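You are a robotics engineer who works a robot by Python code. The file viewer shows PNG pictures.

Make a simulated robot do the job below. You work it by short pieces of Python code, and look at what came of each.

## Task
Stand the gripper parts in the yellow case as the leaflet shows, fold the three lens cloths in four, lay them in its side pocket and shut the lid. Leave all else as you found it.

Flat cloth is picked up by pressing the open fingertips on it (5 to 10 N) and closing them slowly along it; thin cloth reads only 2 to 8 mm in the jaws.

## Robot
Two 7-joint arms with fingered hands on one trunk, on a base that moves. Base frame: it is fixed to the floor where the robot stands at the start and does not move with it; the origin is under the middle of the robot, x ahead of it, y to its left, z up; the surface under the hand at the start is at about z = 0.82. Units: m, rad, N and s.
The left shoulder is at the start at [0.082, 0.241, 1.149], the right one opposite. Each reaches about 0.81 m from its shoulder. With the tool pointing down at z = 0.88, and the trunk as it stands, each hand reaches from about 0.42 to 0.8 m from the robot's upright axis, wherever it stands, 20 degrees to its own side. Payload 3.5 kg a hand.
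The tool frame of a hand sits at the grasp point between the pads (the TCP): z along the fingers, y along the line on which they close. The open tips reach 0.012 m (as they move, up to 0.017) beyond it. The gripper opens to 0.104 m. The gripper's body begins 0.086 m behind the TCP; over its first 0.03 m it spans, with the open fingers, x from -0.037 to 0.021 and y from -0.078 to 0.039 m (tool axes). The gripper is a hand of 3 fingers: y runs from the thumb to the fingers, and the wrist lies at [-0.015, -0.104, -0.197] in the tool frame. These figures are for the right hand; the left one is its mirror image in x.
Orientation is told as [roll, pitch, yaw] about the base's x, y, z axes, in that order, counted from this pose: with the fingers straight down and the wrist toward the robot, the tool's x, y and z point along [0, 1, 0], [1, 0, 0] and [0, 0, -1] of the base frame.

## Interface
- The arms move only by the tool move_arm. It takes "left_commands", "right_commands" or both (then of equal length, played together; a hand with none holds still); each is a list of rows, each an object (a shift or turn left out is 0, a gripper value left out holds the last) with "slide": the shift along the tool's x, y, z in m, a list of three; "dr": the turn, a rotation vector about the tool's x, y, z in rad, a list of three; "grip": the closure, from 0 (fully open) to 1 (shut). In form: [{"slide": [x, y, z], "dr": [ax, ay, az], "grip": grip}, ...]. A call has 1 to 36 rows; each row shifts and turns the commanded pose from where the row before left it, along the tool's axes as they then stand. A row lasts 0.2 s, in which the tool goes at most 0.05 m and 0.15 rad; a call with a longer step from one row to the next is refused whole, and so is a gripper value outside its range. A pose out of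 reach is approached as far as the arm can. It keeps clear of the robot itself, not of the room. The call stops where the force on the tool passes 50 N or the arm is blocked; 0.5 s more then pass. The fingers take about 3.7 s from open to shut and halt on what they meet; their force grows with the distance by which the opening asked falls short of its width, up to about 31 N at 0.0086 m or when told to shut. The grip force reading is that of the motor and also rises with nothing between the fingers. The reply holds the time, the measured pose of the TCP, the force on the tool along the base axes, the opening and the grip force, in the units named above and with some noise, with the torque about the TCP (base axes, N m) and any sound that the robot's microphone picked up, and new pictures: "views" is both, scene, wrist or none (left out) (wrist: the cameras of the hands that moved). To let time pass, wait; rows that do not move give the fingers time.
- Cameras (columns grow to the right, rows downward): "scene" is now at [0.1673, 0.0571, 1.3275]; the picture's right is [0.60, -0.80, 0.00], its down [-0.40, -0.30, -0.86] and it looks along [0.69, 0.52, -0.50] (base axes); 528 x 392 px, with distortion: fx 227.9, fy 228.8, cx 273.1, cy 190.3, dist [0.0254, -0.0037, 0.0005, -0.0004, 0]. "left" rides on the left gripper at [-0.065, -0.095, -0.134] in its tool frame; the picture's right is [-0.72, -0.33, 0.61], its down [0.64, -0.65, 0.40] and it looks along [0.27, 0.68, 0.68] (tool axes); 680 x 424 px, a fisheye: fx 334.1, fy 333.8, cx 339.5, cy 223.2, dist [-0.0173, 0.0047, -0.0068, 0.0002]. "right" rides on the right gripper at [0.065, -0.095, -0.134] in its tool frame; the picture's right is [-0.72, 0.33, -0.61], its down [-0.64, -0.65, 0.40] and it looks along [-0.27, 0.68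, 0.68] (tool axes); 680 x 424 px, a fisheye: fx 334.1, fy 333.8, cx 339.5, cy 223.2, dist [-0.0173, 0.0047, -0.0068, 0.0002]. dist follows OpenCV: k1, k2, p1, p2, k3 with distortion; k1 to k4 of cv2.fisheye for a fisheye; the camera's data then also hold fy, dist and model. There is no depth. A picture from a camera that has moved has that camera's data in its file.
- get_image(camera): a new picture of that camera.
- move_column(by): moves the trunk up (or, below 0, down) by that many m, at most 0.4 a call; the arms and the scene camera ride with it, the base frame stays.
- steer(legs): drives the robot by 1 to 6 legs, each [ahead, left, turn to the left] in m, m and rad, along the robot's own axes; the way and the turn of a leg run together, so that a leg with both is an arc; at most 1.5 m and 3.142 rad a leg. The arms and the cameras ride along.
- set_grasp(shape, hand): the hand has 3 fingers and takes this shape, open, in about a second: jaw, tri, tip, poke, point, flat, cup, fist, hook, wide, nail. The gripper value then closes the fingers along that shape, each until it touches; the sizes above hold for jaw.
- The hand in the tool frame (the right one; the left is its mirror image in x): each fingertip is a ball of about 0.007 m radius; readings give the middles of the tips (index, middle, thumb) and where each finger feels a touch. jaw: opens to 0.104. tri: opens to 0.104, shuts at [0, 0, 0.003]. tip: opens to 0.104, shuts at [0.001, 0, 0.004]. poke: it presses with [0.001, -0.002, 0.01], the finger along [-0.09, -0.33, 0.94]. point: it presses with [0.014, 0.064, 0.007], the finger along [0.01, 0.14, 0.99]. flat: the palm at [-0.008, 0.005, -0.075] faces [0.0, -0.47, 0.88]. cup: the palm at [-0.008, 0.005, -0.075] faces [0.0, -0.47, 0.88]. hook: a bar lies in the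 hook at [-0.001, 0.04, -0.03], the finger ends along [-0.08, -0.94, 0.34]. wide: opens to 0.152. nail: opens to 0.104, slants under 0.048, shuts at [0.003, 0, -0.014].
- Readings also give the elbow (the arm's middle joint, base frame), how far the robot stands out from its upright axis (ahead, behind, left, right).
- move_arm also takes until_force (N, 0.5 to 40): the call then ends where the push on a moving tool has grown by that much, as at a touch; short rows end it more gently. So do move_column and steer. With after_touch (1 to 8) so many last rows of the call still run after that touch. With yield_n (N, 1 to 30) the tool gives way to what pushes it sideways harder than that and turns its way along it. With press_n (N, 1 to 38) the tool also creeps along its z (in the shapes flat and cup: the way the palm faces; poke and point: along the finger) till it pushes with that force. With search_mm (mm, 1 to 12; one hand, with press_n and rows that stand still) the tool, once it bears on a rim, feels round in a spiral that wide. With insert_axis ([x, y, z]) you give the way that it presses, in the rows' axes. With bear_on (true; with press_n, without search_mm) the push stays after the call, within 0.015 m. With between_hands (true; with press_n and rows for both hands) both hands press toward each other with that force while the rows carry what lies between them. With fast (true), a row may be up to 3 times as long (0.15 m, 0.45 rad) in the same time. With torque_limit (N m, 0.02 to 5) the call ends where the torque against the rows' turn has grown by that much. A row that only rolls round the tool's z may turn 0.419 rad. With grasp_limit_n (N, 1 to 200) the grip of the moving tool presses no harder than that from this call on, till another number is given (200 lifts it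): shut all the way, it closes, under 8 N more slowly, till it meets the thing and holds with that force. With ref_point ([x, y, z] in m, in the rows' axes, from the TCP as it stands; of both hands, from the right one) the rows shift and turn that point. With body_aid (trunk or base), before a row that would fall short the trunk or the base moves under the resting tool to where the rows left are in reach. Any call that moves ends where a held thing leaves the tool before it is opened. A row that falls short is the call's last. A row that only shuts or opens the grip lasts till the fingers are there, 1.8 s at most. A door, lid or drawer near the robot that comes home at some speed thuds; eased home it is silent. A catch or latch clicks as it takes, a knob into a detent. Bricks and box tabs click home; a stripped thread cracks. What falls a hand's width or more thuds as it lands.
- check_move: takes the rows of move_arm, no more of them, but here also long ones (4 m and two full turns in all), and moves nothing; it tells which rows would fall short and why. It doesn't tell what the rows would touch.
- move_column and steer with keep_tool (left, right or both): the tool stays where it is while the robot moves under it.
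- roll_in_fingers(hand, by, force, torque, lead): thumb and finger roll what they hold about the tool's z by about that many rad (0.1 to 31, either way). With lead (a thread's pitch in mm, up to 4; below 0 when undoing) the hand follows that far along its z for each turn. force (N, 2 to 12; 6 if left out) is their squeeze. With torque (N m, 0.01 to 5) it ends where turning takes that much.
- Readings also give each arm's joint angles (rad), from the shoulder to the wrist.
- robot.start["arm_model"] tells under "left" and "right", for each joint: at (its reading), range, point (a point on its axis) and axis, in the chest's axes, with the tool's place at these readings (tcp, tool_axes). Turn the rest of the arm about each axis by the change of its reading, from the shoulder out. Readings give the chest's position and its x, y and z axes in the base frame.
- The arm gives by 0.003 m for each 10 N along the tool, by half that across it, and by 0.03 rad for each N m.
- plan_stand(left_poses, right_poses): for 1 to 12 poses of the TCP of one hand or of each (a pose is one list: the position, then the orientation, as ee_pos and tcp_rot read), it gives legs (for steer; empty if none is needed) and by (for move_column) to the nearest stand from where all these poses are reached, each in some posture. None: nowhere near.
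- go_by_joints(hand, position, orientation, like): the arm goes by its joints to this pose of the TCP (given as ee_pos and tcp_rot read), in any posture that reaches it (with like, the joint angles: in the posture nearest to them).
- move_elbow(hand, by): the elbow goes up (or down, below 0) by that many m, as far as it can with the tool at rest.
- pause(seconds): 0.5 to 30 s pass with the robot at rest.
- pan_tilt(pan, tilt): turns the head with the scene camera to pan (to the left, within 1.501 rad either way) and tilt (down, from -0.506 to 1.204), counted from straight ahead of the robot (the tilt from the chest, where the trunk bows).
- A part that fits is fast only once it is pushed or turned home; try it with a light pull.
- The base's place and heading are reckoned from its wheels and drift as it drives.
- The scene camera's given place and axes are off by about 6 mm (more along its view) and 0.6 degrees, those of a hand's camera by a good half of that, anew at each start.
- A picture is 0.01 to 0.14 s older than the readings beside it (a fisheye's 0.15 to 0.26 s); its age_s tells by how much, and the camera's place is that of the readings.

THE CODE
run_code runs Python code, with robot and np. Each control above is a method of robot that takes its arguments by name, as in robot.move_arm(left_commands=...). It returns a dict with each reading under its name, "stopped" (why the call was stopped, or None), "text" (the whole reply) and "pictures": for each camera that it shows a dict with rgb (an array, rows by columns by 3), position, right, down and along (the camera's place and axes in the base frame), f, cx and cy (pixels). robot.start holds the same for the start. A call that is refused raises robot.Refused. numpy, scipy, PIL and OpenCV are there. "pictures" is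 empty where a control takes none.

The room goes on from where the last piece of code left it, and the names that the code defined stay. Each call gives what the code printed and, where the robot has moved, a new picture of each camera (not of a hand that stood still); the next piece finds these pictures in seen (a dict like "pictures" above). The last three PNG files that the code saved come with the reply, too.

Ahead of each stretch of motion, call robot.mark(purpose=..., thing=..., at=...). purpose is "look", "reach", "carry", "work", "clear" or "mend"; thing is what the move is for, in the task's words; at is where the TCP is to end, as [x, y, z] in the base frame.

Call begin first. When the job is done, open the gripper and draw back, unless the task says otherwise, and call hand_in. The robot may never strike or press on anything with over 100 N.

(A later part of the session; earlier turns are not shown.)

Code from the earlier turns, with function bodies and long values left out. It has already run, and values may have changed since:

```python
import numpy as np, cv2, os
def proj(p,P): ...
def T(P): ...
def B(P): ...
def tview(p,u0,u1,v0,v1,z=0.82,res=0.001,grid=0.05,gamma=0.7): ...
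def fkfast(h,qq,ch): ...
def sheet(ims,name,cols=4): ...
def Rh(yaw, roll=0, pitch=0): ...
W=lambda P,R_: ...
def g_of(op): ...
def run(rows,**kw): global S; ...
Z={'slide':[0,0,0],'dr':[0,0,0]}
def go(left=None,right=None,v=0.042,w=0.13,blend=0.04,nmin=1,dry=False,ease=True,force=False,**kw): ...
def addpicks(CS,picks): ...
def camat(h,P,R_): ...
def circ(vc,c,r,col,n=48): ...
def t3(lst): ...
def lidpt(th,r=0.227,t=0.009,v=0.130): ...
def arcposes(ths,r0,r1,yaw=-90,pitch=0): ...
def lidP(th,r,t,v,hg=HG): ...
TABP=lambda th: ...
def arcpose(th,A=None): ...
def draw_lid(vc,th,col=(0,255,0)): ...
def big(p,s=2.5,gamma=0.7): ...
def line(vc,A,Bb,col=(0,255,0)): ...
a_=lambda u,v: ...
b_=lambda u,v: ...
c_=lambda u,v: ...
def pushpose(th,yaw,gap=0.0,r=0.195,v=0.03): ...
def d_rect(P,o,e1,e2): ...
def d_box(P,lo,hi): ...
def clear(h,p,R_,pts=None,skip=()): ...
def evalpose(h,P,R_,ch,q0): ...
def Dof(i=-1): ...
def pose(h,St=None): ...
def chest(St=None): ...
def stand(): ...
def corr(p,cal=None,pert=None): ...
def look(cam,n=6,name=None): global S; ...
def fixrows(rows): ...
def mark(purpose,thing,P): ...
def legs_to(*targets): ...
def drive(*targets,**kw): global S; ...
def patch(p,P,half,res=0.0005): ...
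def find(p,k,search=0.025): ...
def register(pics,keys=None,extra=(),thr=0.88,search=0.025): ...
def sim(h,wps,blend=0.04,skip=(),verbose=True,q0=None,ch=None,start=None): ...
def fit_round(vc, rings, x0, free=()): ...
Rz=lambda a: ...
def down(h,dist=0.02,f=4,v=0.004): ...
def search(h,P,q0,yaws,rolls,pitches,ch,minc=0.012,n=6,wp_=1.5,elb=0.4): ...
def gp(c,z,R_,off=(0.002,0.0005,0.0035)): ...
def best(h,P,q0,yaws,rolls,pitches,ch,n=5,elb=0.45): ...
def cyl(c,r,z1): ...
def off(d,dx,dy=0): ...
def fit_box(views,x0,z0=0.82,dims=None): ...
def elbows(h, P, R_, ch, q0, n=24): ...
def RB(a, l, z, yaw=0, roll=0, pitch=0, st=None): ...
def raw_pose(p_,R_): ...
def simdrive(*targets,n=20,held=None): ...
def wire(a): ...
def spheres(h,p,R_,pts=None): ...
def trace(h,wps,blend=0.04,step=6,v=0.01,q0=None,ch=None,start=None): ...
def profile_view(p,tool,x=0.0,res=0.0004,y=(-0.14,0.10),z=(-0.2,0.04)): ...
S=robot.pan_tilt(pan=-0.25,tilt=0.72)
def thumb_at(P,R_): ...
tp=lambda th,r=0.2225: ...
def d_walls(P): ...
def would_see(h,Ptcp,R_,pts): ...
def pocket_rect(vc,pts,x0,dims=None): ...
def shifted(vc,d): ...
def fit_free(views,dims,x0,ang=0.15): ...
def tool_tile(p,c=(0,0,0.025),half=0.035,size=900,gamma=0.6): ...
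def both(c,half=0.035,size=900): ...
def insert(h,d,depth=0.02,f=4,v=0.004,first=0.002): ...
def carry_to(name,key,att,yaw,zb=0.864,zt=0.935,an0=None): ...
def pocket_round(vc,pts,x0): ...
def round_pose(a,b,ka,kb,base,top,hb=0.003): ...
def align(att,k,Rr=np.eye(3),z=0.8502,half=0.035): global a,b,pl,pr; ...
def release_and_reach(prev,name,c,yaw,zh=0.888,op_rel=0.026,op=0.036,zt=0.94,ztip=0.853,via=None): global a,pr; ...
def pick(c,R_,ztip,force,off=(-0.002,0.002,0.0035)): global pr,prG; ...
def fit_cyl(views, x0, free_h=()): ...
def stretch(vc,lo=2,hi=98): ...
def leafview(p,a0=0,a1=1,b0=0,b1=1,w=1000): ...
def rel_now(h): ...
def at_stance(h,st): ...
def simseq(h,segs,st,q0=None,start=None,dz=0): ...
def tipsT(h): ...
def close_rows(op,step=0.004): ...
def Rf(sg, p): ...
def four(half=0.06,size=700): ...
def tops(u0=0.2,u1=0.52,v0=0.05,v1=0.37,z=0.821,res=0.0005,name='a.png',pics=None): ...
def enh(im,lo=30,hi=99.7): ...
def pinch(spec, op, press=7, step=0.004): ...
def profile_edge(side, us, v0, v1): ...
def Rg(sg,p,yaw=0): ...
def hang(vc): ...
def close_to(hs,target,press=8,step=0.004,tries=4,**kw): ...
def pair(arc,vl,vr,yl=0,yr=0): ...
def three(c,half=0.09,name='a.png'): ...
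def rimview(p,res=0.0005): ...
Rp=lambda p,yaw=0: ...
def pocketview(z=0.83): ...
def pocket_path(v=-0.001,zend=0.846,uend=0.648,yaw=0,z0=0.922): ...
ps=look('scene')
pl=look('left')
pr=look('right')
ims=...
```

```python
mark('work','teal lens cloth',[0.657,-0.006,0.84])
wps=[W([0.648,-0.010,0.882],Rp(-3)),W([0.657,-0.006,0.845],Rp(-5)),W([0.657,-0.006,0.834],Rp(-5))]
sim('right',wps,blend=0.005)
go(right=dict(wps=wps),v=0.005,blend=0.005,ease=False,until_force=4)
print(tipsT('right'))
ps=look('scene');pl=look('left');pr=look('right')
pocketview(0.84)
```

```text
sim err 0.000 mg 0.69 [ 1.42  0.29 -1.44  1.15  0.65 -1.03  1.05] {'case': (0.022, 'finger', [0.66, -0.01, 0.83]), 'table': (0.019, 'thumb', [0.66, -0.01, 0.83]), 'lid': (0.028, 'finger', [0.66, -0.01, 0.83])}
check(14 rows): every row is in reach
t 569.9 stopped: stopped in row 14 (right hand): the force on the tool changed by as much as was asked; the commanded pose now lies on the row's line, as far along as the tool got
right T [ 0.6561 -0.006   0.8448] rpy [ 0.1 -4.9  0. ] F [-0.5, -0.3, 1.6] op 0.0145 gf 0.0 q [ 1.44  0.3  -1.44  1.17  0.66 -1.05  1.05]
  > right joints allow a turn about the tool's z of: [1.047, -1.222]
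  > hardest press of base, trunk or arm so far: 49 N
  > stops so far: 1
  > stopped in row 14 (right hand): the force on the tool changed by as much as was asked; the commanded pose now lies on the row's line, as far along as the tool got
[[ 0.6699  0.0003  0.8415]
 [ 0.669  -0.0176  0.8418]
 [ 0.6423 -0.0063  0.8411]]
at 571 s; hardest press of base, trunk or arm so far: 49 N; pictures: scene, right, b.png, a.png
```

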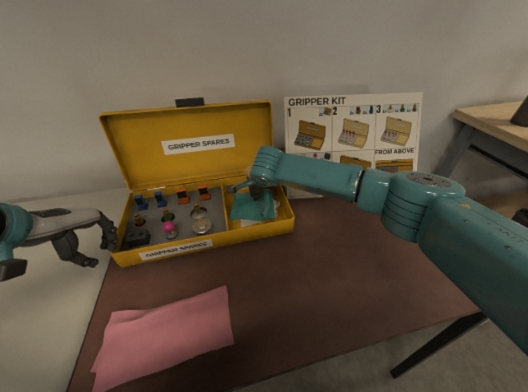

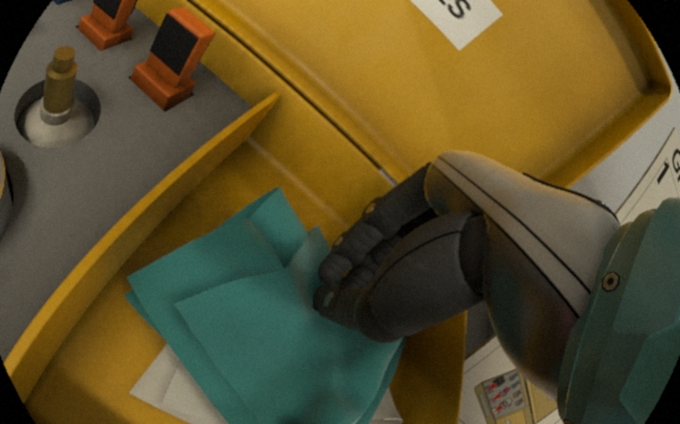

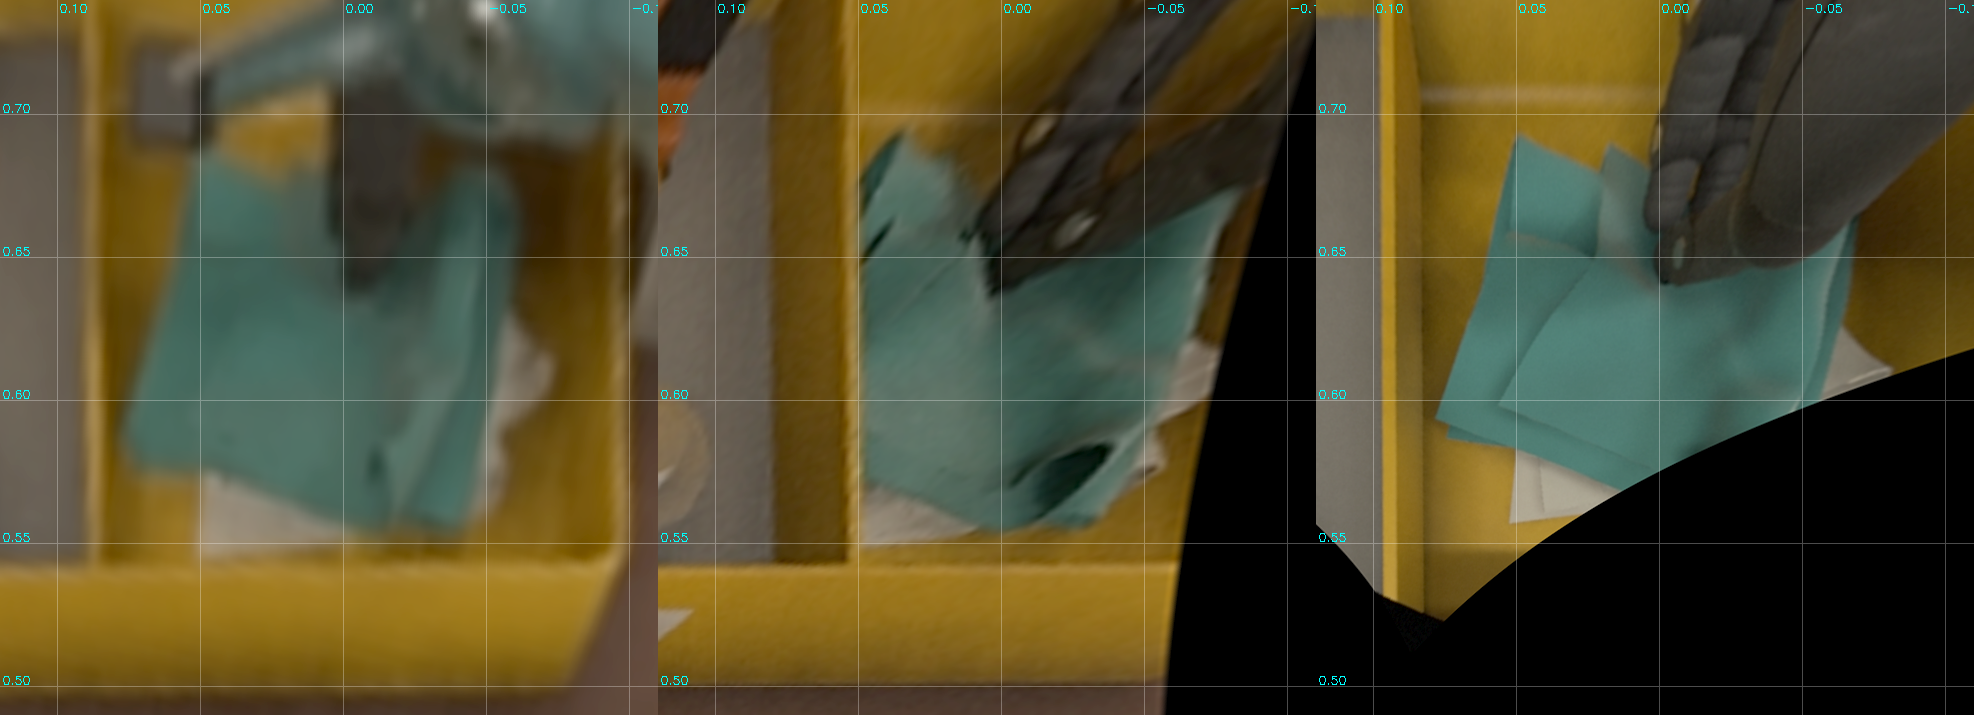

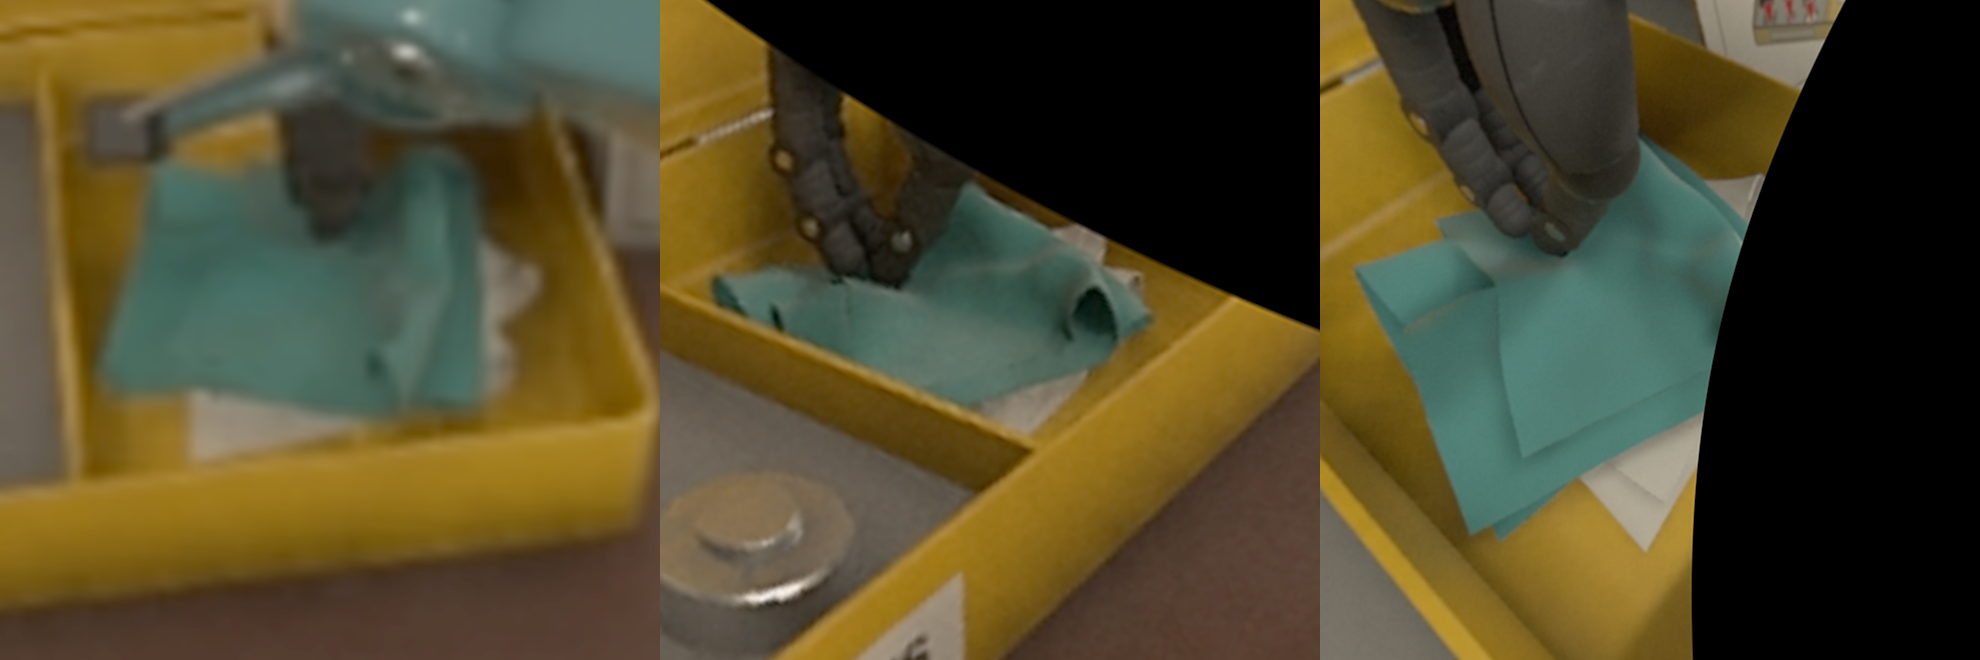

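```python
mark('work','teal lens cloth',[0.635,-0.035,0.895])
go(right=dict(wps=[W([0.655,-0.006,0.885],Rp(-4)),W([0.636,-0.03,0.897],Rp(-3))]),v=0.016,blend=0.015)
ps=look('scene');pl=look('left');pr=look('right')
pocketview(0.855)
```

```text
check(6 rows): every row is in reach
t 572.4 stopped: None
right T [ 0.6362 -0.03    0.8968] rpy [ 0.2 -3.3 -0.1] F [0.0, -0.2, 0.7] op 0.0126 gf 0.1 q [ 1.5   0.43 -1.38  1.37  0.75 -1.2   1.02]
  > right joints allow a turn about the tool's z of: [1.222, -1.396]
  > hardest press of base, trunk or arm so far: 49 N
  > stops so far: 1
at 573 s; hardest press of base, trunk or arm so far: 49 N; pictures: scene, right, b.png, a.png
```

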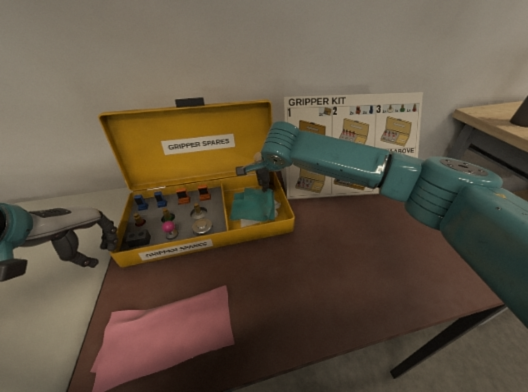

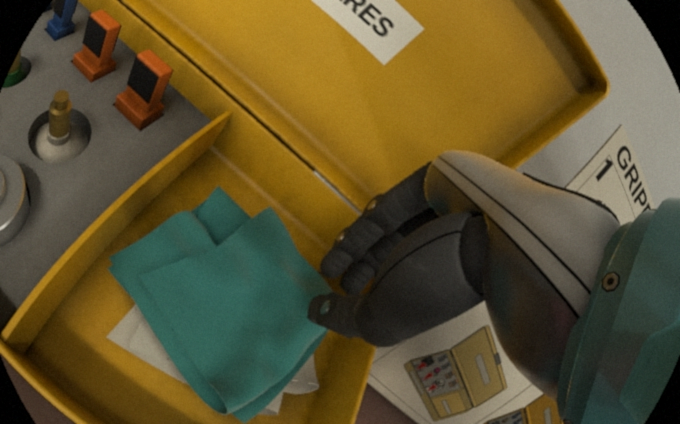

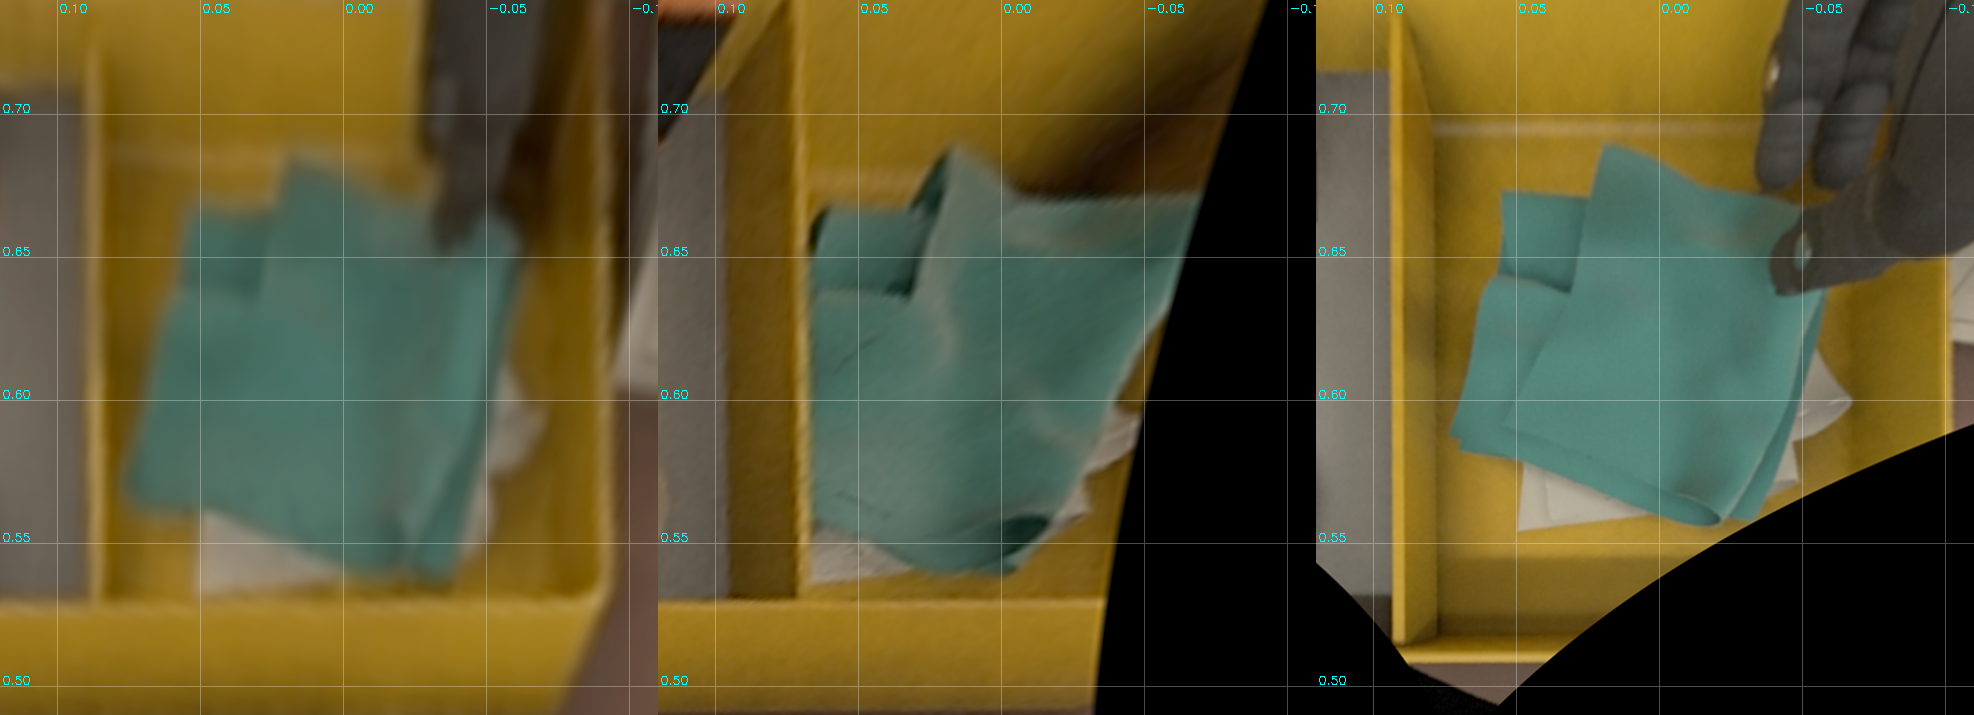

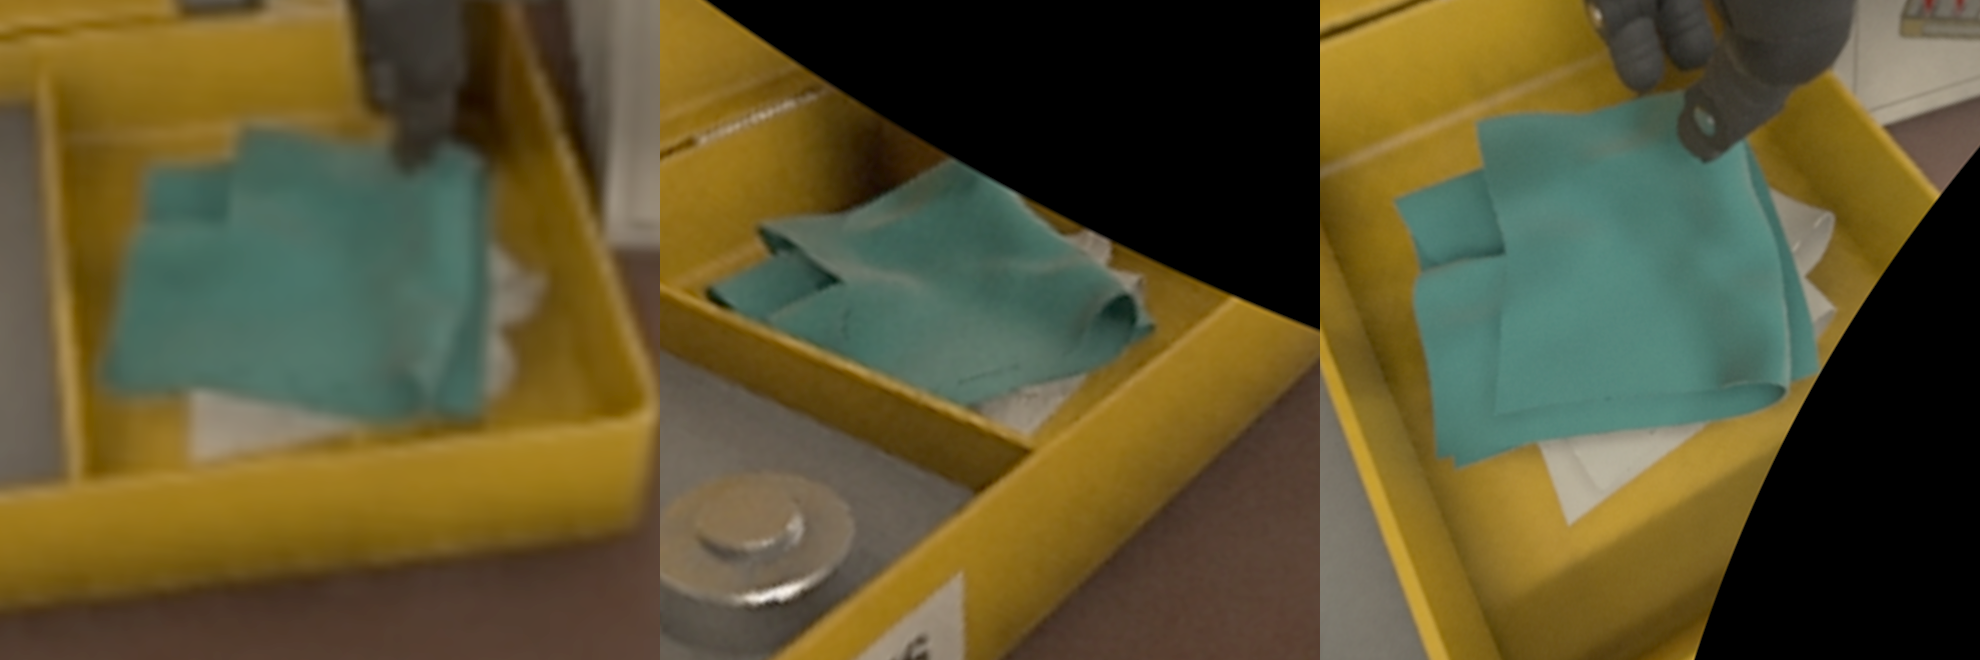

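```python
mark('work','teal lens cloth',[0.638,-0.037,0.845])
wps=[W([0.636,-0.033,0.878],Rp(-3)),W([0.638,-0.038,0.848],Rp(-3)),W([0.638,-0.038,0.835],Rp(-3))]
go(right=dict(wps=wps),v=0.005,blend=0.005,ease=False,until_force=4)
print(tipsT('right'))
mark('clear','teal lens cloth',[0.60,-0.02,0.925])
p=T(pose('right')[0])
go(right=dict(wps=[W([p[0],p[1],0.89],Rp(-3)),W([0.605,-0.025,0.925],Rp(-2,8))]),v=0.02,blend=0.02)
ps=look('scene');pl=look('left');pr=look('right')
pocketview(0.855)
```

```text
check(13 rows): every row is in reach
t 576.0 stopped: stopped in row 13 (right hand): the force on the tool changed by as much as was asked; the commanded pose now lies on the row's line, as far along as the tool got
right T [ 0.6383 -0.0383  0.8462] rpy [-0.3 -3.3  0. ] F [-0.4, -0.5, 3.0] op 0.0122 gf 0.0 q [ 1.42  0.42 -1.42  1.3   0.69 -1.09  1.03]
  > right joints allow a turn about the tool's z of: [1.222, -1.222]
  > hardest press of base, trunk or arm so far: 49 N
  > stops so far: 1
  > stopped in row 13 (right hand): the force on the tool changed by as much as was asked; the commanded pose now lies on the row's line, as far along as the tool got
[[ 0.6507 -0.0327  0.8425]
 [ 0.6519 -0.0494  0.8432]
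 [ 0.6248 -0.0392  0.8424]]
check(6 rows): every row is in reach
t 577.6 stopped: None
right T [ 0.605  -0.0257  0.9244] rpy [-0.2 -1.8  8. ] F [-0.1, -0.2, 0.3] op 0.0122 gf 0.2 q [ 1.52  0.5  -1.34  1.53  0.84 -1.24  0.91]
  > right joints allow a turn about the tool's z of: [1.571, -1.571]
  > hardest press of base, trunk or arm so far: 49 N
  > stops so far: 1
at 578 s; hardest press of base, trunk or arm so far: 49 N; pictures: scene, right, b.png, a.png
```

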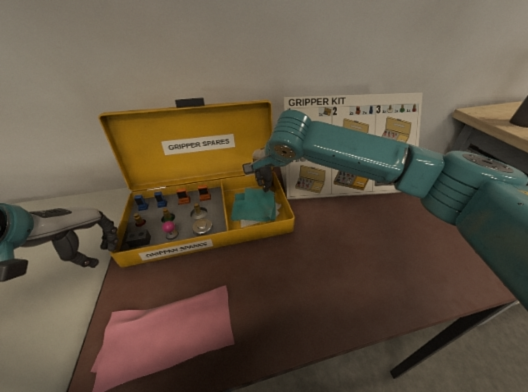

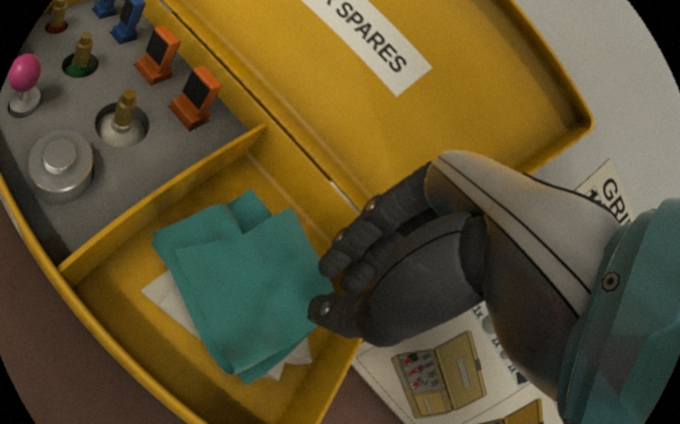

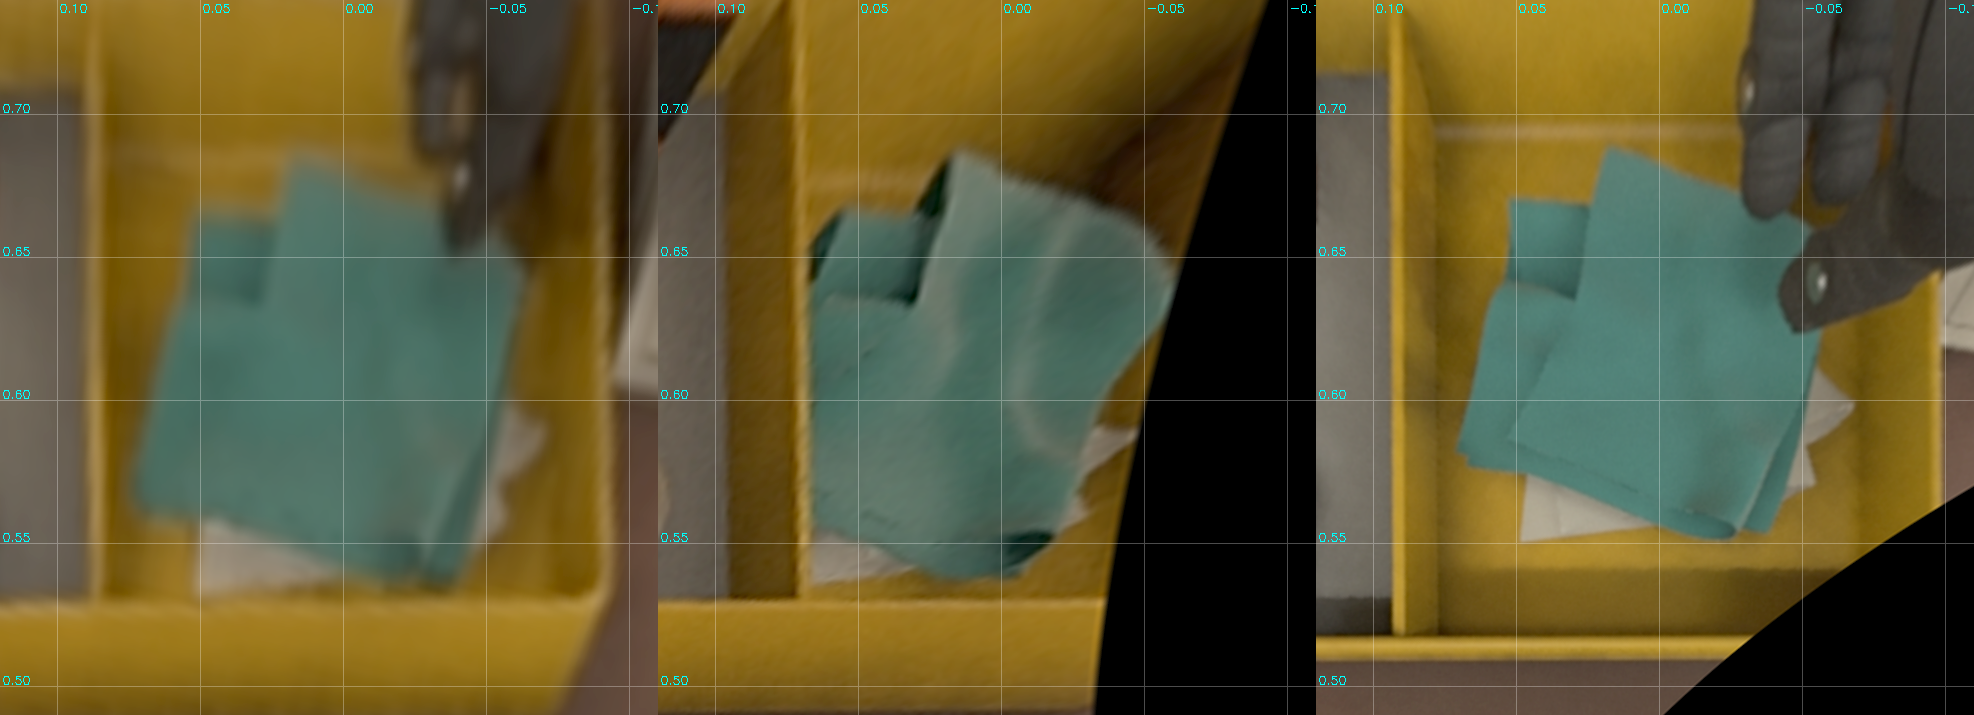

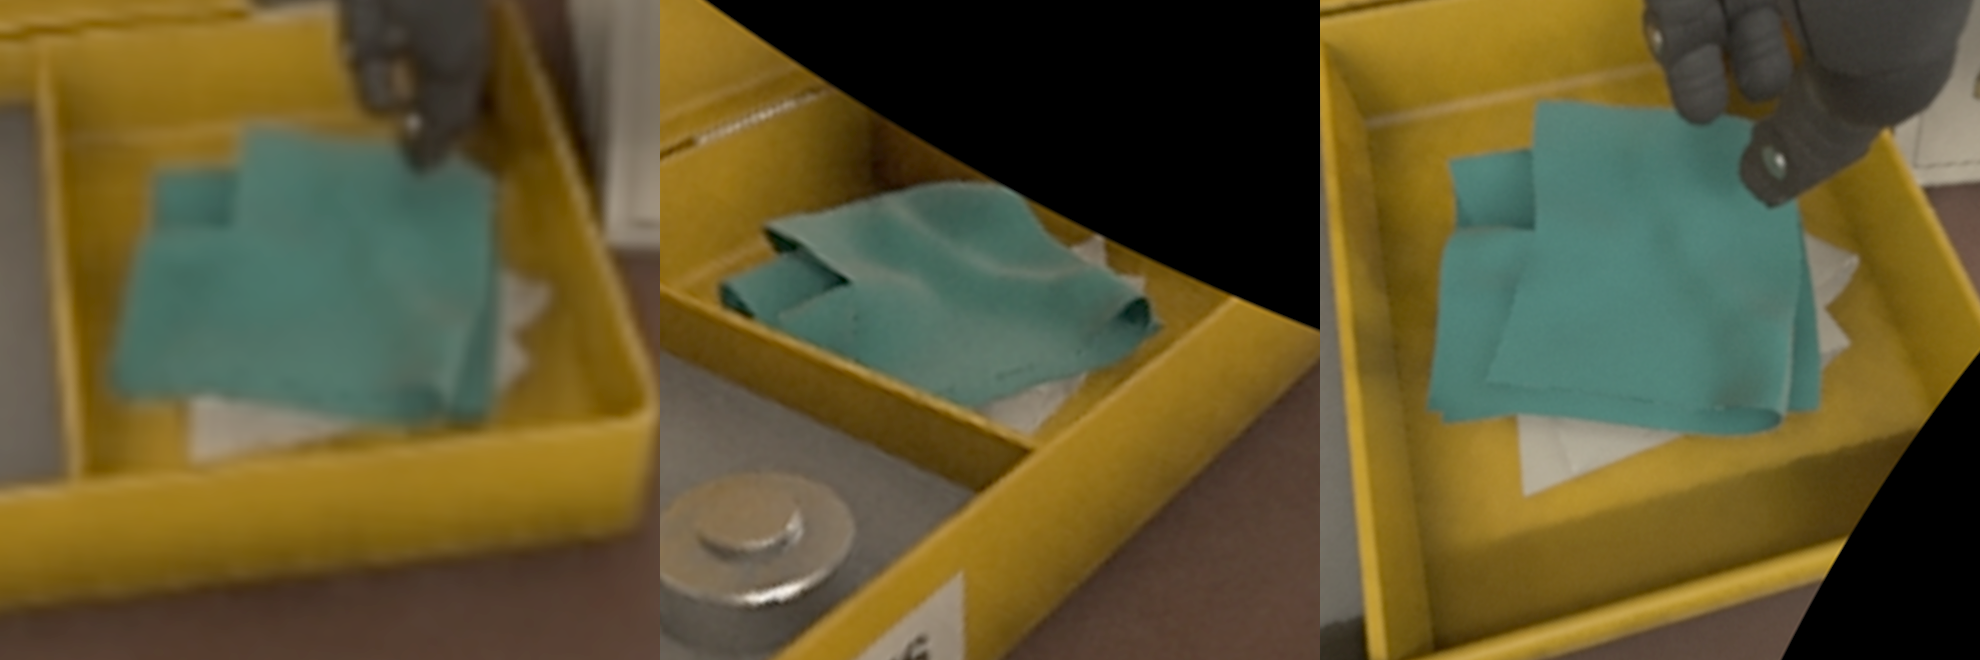

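```python
sheet([tview(p,0.25,0.45,0.07,0.37,0.824,0.0004) for p in (ps,pl)],'a.png',2)
print('A right')
q=sim('right',[W([0.47,0.08,0.93],Rh(45)),W([0.345,0.211,0.90],Rh(92)),W([0.345,0.211,0.838],Rh(92,0,-0.5))])
print('B left')
wl=[W([0.40,0.27,0.92],Rh(-60)),W([0.345,0.217,0.89],Rh(-88)),W([0.345,0.217,0.838],Rh(-88,0,-0.5))]
q=sim('left',wl)
for yaw in (0,-8,-15):
    st=(B(np.array([0.345,0.217,0.838])),wl[-1][1])
    w2=[W([0.345,0.217,0.955],Rh(-88)),W([0.40,0.10,0.955],Rh(-45)),W([0.452,0.0,0.95],Rp(5,yaw))]+pocket_path(v=0.0,zend=0.87,uend=0.648,yaw=yaw,z0=0.932)
    sim('left',w2,blend=0.012,q0=q,start=st)
```

```text
A right
sim err 0.000 mg 0.57 [ 1.36  0.17 -1.54  1.73  1.24 -0.94 -0.07] {'table': (0.024, 'finger', [0.35, 0.21, 0.84])}
B left
sim err 0.000 mg 0.30 [ 1.58  0.98 -1.8   2.15  1.58 -0.71 -0.48] {'table': (0.024, 'finger', [0.34, 0.22, 0.84])}
sim err 0.103 mg 0.00 [ 1.62 -0.3  -1.7   0.33  1.24 -1.08  0.84] {'case': (0.03, 'thumb', [0.57, 0.0, 0.88]), 'table': (0.036, 'finger', [0.34, 0.22, 0.85]), 'lid': (0.03, 'finger', [0.65, -0.0, 0.87])}
sim err 0.084 mg 0.00 [ 1.59 -0.4  -1.64  0.03  1.36 -0.99  0.49] {'case': (0.03, 'thumb', [0.57, 0.0, 0.88]), 'table': (0.036, 'finger', [0.34, 0.22, 0.85]), 'lid': (0.03, 'finger', [0.65, -0.0, 0.87])}
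sim err 0.068 mg 0.00 [ 1.59 -0.4  -1.62  0.03  1.43 -0.96  0.32] {'case': (0.031, 'thumb', [0.57, 0.0, 0.88]), 'table': (0.036, 'finger', [0.34, 0.22, 0.85]), 'lid': (0.03, 'finger', [0.65, -0.0, 0.87])}
at 578 s; hardest press of base, trunk or arm so far: 49 N; pictures: a.png
```

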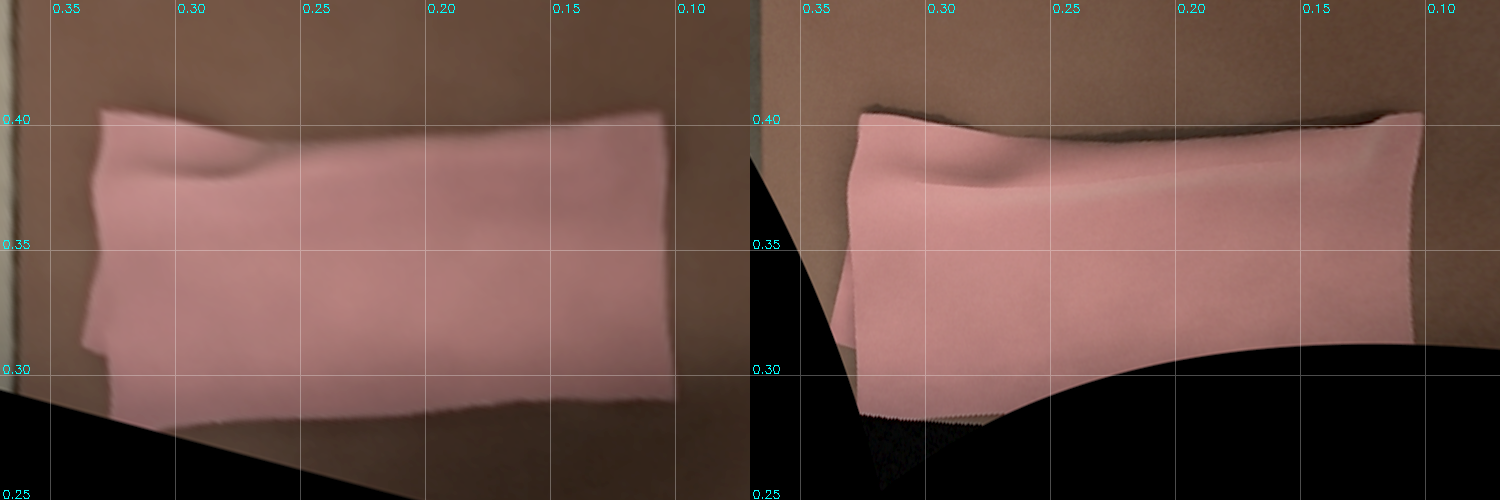

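```python
def fakepic(h,P,R_):
    p=dict(pl if h=='left' else pr); t0,R0=pose(h) if 'tool' not in p else p['tool']
    M=R_@R0.T
    p['position']=P+M@(np.array(p['position'])-t0)
    for k in('right','down','along'): p[k]=M@np.array(p[k])
    return p
for pos,R_ in [([0.53,0.35,0.97],Rh(-45)),([0.54,0.33,0.98],Rh(-50,0,-10)),([0.55,0.33,1.0],Rh(-55,0,-10))]:
    w=W(pos,R_); p=fakepic('left',*w)
    print(pos,'cam',T(p['position']).round(3),[np.round(proj(p,B(np.array(x))),0).tolist() for x in ([0.61,0,0.85],[0.66,-0.06,0.86],[0.55,-0.06,0.85],[0.452,0,0.9],[0.345,0.21,0.83])])
    q=sim('left',[w]); pts=fkfast('left',q,chest())[2]; print('   elbow',T(pts[3]).round(2),'wrist',T(pts[5]).round(2))
```

```text
[0.53, 0.35, 0.97] cam [0.419 0.376 1.105] [[425.0, 50.0], [399.0, 31.0], [465.0, 17.0], [520.0, -6.0], [655.0, 177.0]]
sim err 0.000 mg 0.47 [ 1.83  1.05 -1.63  1.68  1.72 -0.94 -0.18] {}
   elbow [0.23 0.58 1.16] wrist [0.47 0.43 1.17]
[0.54, 0.33, 0.98] cam [0.418 0.382 1.096] [[440.0, 100.0], [414.0, 83.0], [477.0, 64.0], [528.0, 34.0], [674.0, 200.0]]
sim err 0.000 mg 0.46 [ 1.77  1.07 -1.58  1.69  1.85 -0.79 -0.36] {}
   elbow [0.22 0.58 1.15] wrist [0.46 0.44 1.16]
[0.55, 0.33, 1.0] cam [0.433 0.392 1.116] [[436.0, 116.0], [408.0, 100.0], [470.0, 79.0], [520.0, 49.0], [667.0, 197.0]]
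sim err 0.000 mg 0.46 [ 1.78  1.02 -1.53  1.58  1.97 -0.9  -0.53] {}
   elbow [0.23 0.57 1.16] wrist [0.48 0.45 1.18]
at 578 s; hardest press of base, trunk or arm so far: 49 N; pictures: none, as the robot has not moved
```

```python
mark('reach','pink lens cloth',[0.346,0.211,0.862])
wr=[W([0.48,0.07,0.93],Rh(42)),W([0.36,0.195,0.905],Rh(88)),W([0.346,0.211,0.862],Rh(92,0,-0.5))]
wl=[W([0.55,0.33,1.0],Rh(-55,0,-10))]
sim('right',wr,blend=0.03)
go(right=dict(wps=wr,grip=g_of(0.062)),left=dict(wps=wl),blend=0.03)
for h in('left','right'): print(h,'elbow',T(np.array(S[h+'_elbow'])).round(2))
ps=look('scene');pl=look('left');pr=look('right')
print(tipsT('right'))
sheet([tview(p,0.25,0.45,0.07,0.37,0.824,0.00046) for p in (ps,pl,pr)],'a.png',3)
```

```text
sim err 0.000 mg 0.57 [ 1.4   0.17 -1.51  1.75  1.27 -0.98 -0.05] {}
check(13 rows): every row is in reach
t 581.2 stopped: None
left T [0.5503 0.3297 1.0001] rpy [  0.1 -10.1 -54.9] F [0.6, 0.6, -0.5] op 0.0208 gf 0.1 q [ 1.75  1.02 -1.49  1.58  1.94 -0.91 -0.52]
right T [0.3462 0.2113 0.862 ] rpy [-0.2 -0.5 91.9] F [-0.3, -0.2, 0.7] op 0.0596 gf 0.1 q [ 1.42  0.17 -1.52  1.75  1.27 -0.97 -0.04]
  > left joints allow a turn about the tool's z of: [1.571, -3.665]
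  > right joints allow a turn about the tool's z of: [2.269, -1.571]
  > hardest press of base, trunk or arm so far: 49 N
  > stops so far: 1
left elbow [0.2  0.58 1.15]
right elbow [ 0.3  -0.17  1.05]
[[0.3379 0.2481 0.8581]
 [0.3556 0.2493 0.8573]
 [0.3479 0.1722 0.8585]]
at 582 s; hardest press of base, trunk or arm so far: 49 N; pictures: scene, right, left, a.png
```

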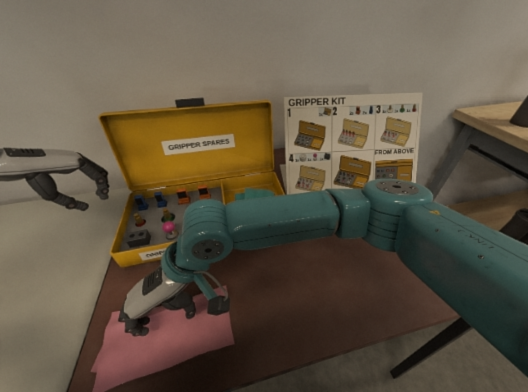

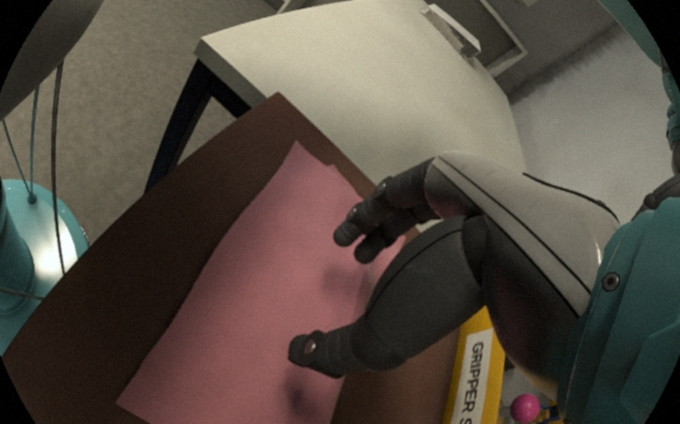

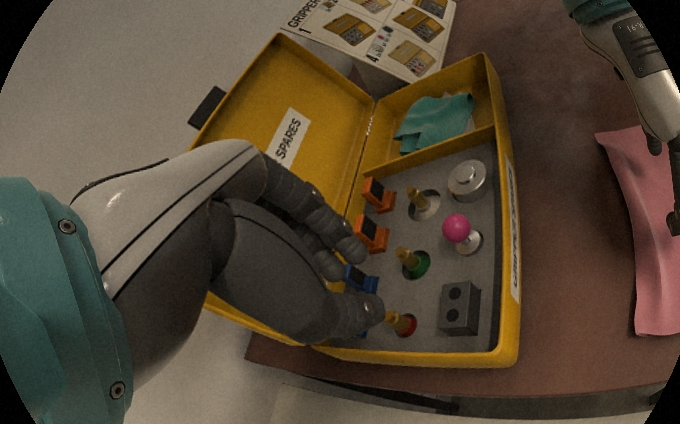

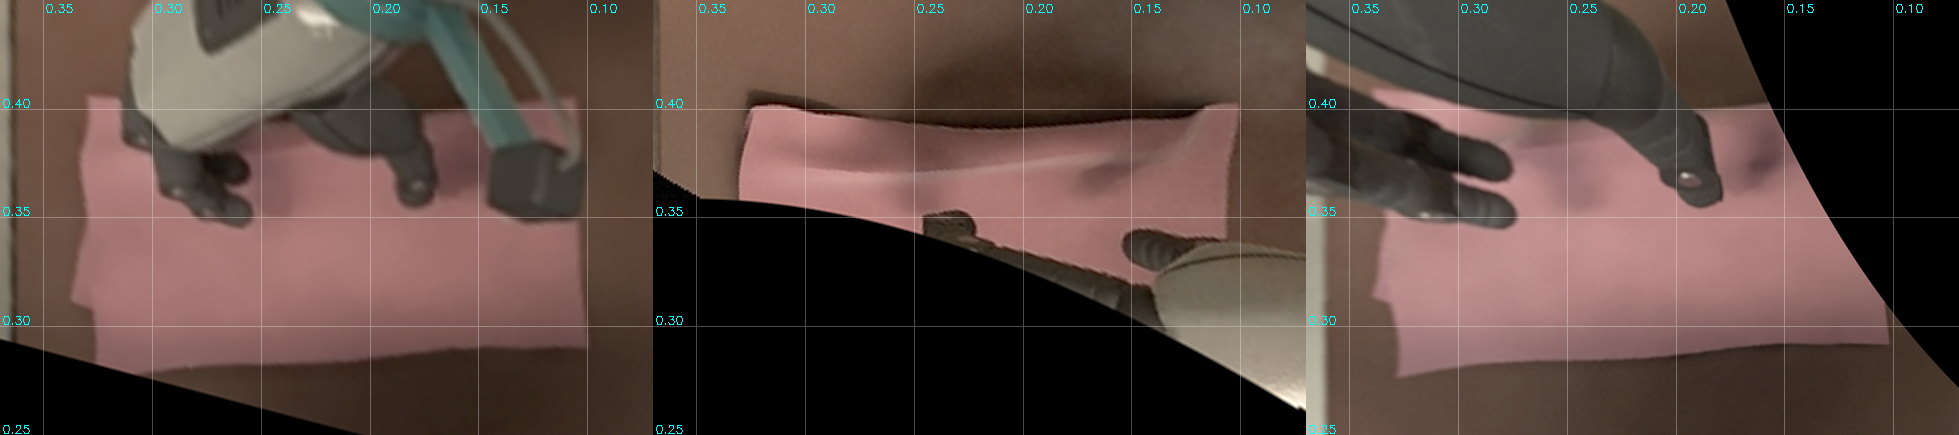

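```python
Rk=Rh(92,0,-0.5)
mark('reach','pink lens cloth',[0.346,0.212,0.833])
go(right=dict(wps=[W([0.346,0.212,0.838],Rk)]),v=0.01)
mark('work','pink lens cloth',[0.346,0.212,0.833])
run({'right':[Z,Z,Z,dict(Z,grip=1.0),Z,Z,Z,Z]},press_n=9,grasp_limit_n=28)
print(tipsT('right'))
ps=look('scene');pl=look('left');pr=look('right')
three([0.346,0.212,0.83],0.13)
```

```text
check(3 rows): every row is in reach
t 582.7 stopped: None
right T [0.3458 0.2123 0.8383] rpy [-0.2 -0.5 91.9] F [0.1, -0.4, 1.2] op 0.0596 gf 0.2 q [ 1.37  0.16 -1.55  1.72  1.24 -0.94 -0.07]
  > right joints allow a turn about the tool's z of: [2.269, -1.571]
  > hardest press of base, trunk or arm so far: 49 N
  > stops so far: 1
t 586.9 stopped: None
right T [0.3456 0.2126 0.8335] rpy [ 0.1 -0.8 91.9] F [-0.4, -0.9, 10.6] op 0.0 gf 28.3 q [ 1.36  0.16 -1.55  1.71  1.24 -0.92 -0.08]
  > left_mean force: [0.4, 0.72, -0.32]
  > right_mean force: [-0.17, -0.93, 7.9]
  > right joints allow a turn about the tool's z of: [2.269, -1.571]
  > hardest press of base, trunk or arm so far: 49 N
  > stops so far: 1
[[0.3394 0.2125 0.8306]
 [0.3577 0.2143 0.8295]
 [0.3465 0.1977 0.8309]]
at 588 s; hardest press of base, trunk or arm so far: 49 N; pictures: scene, right, a.png
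```

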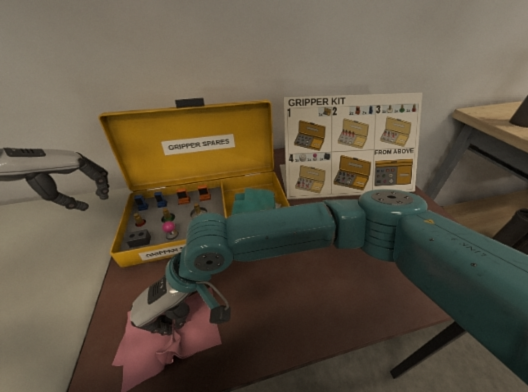

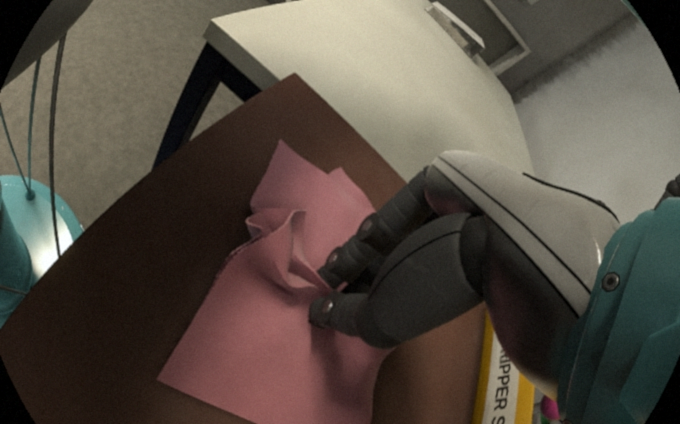

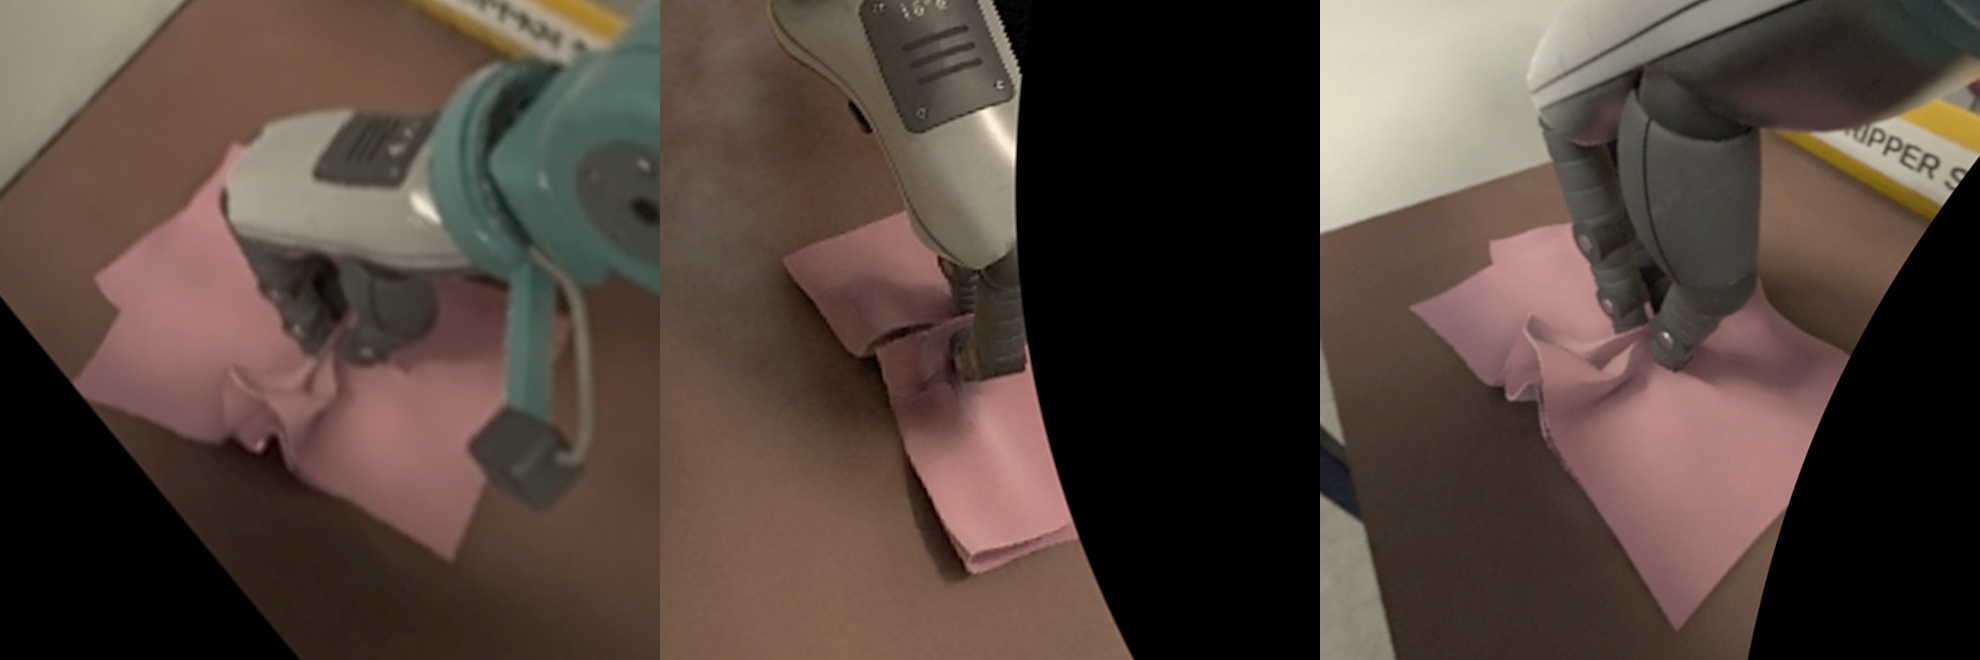

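```python
mark('work','pink lens cloth',[0.346,0.21,0.955])
go(right=dict(wps=[W([0.346,0.212,0.955],Rh(92))]),v=0.014)
ps=look('scene');pl=look('left');pr=look('right')
three([0.346,0.212,0.90],0.11)
```

```text
check(10 rows): every row is in reach
t 589.9 stopped: None
right T [0.3453 0.2111 0.9502] rpy [ 0.3  0.2 92.4] F [-0.2, -0.1, -0.1] op 0.0 gf 28.1 q [ 1.55  0.15 -1.38  1.79  1.42 -1.13 -0.  ]
  > right joints allow a turn about the tool's z of: [2.269, -1.571]
  > hardest press of base, trunk or arm so far: 49 N
  > stops so far: 1
at 591 s; hardest press of base, trunk or arm so far: 49 N; pictures: scene, right, a.png
```

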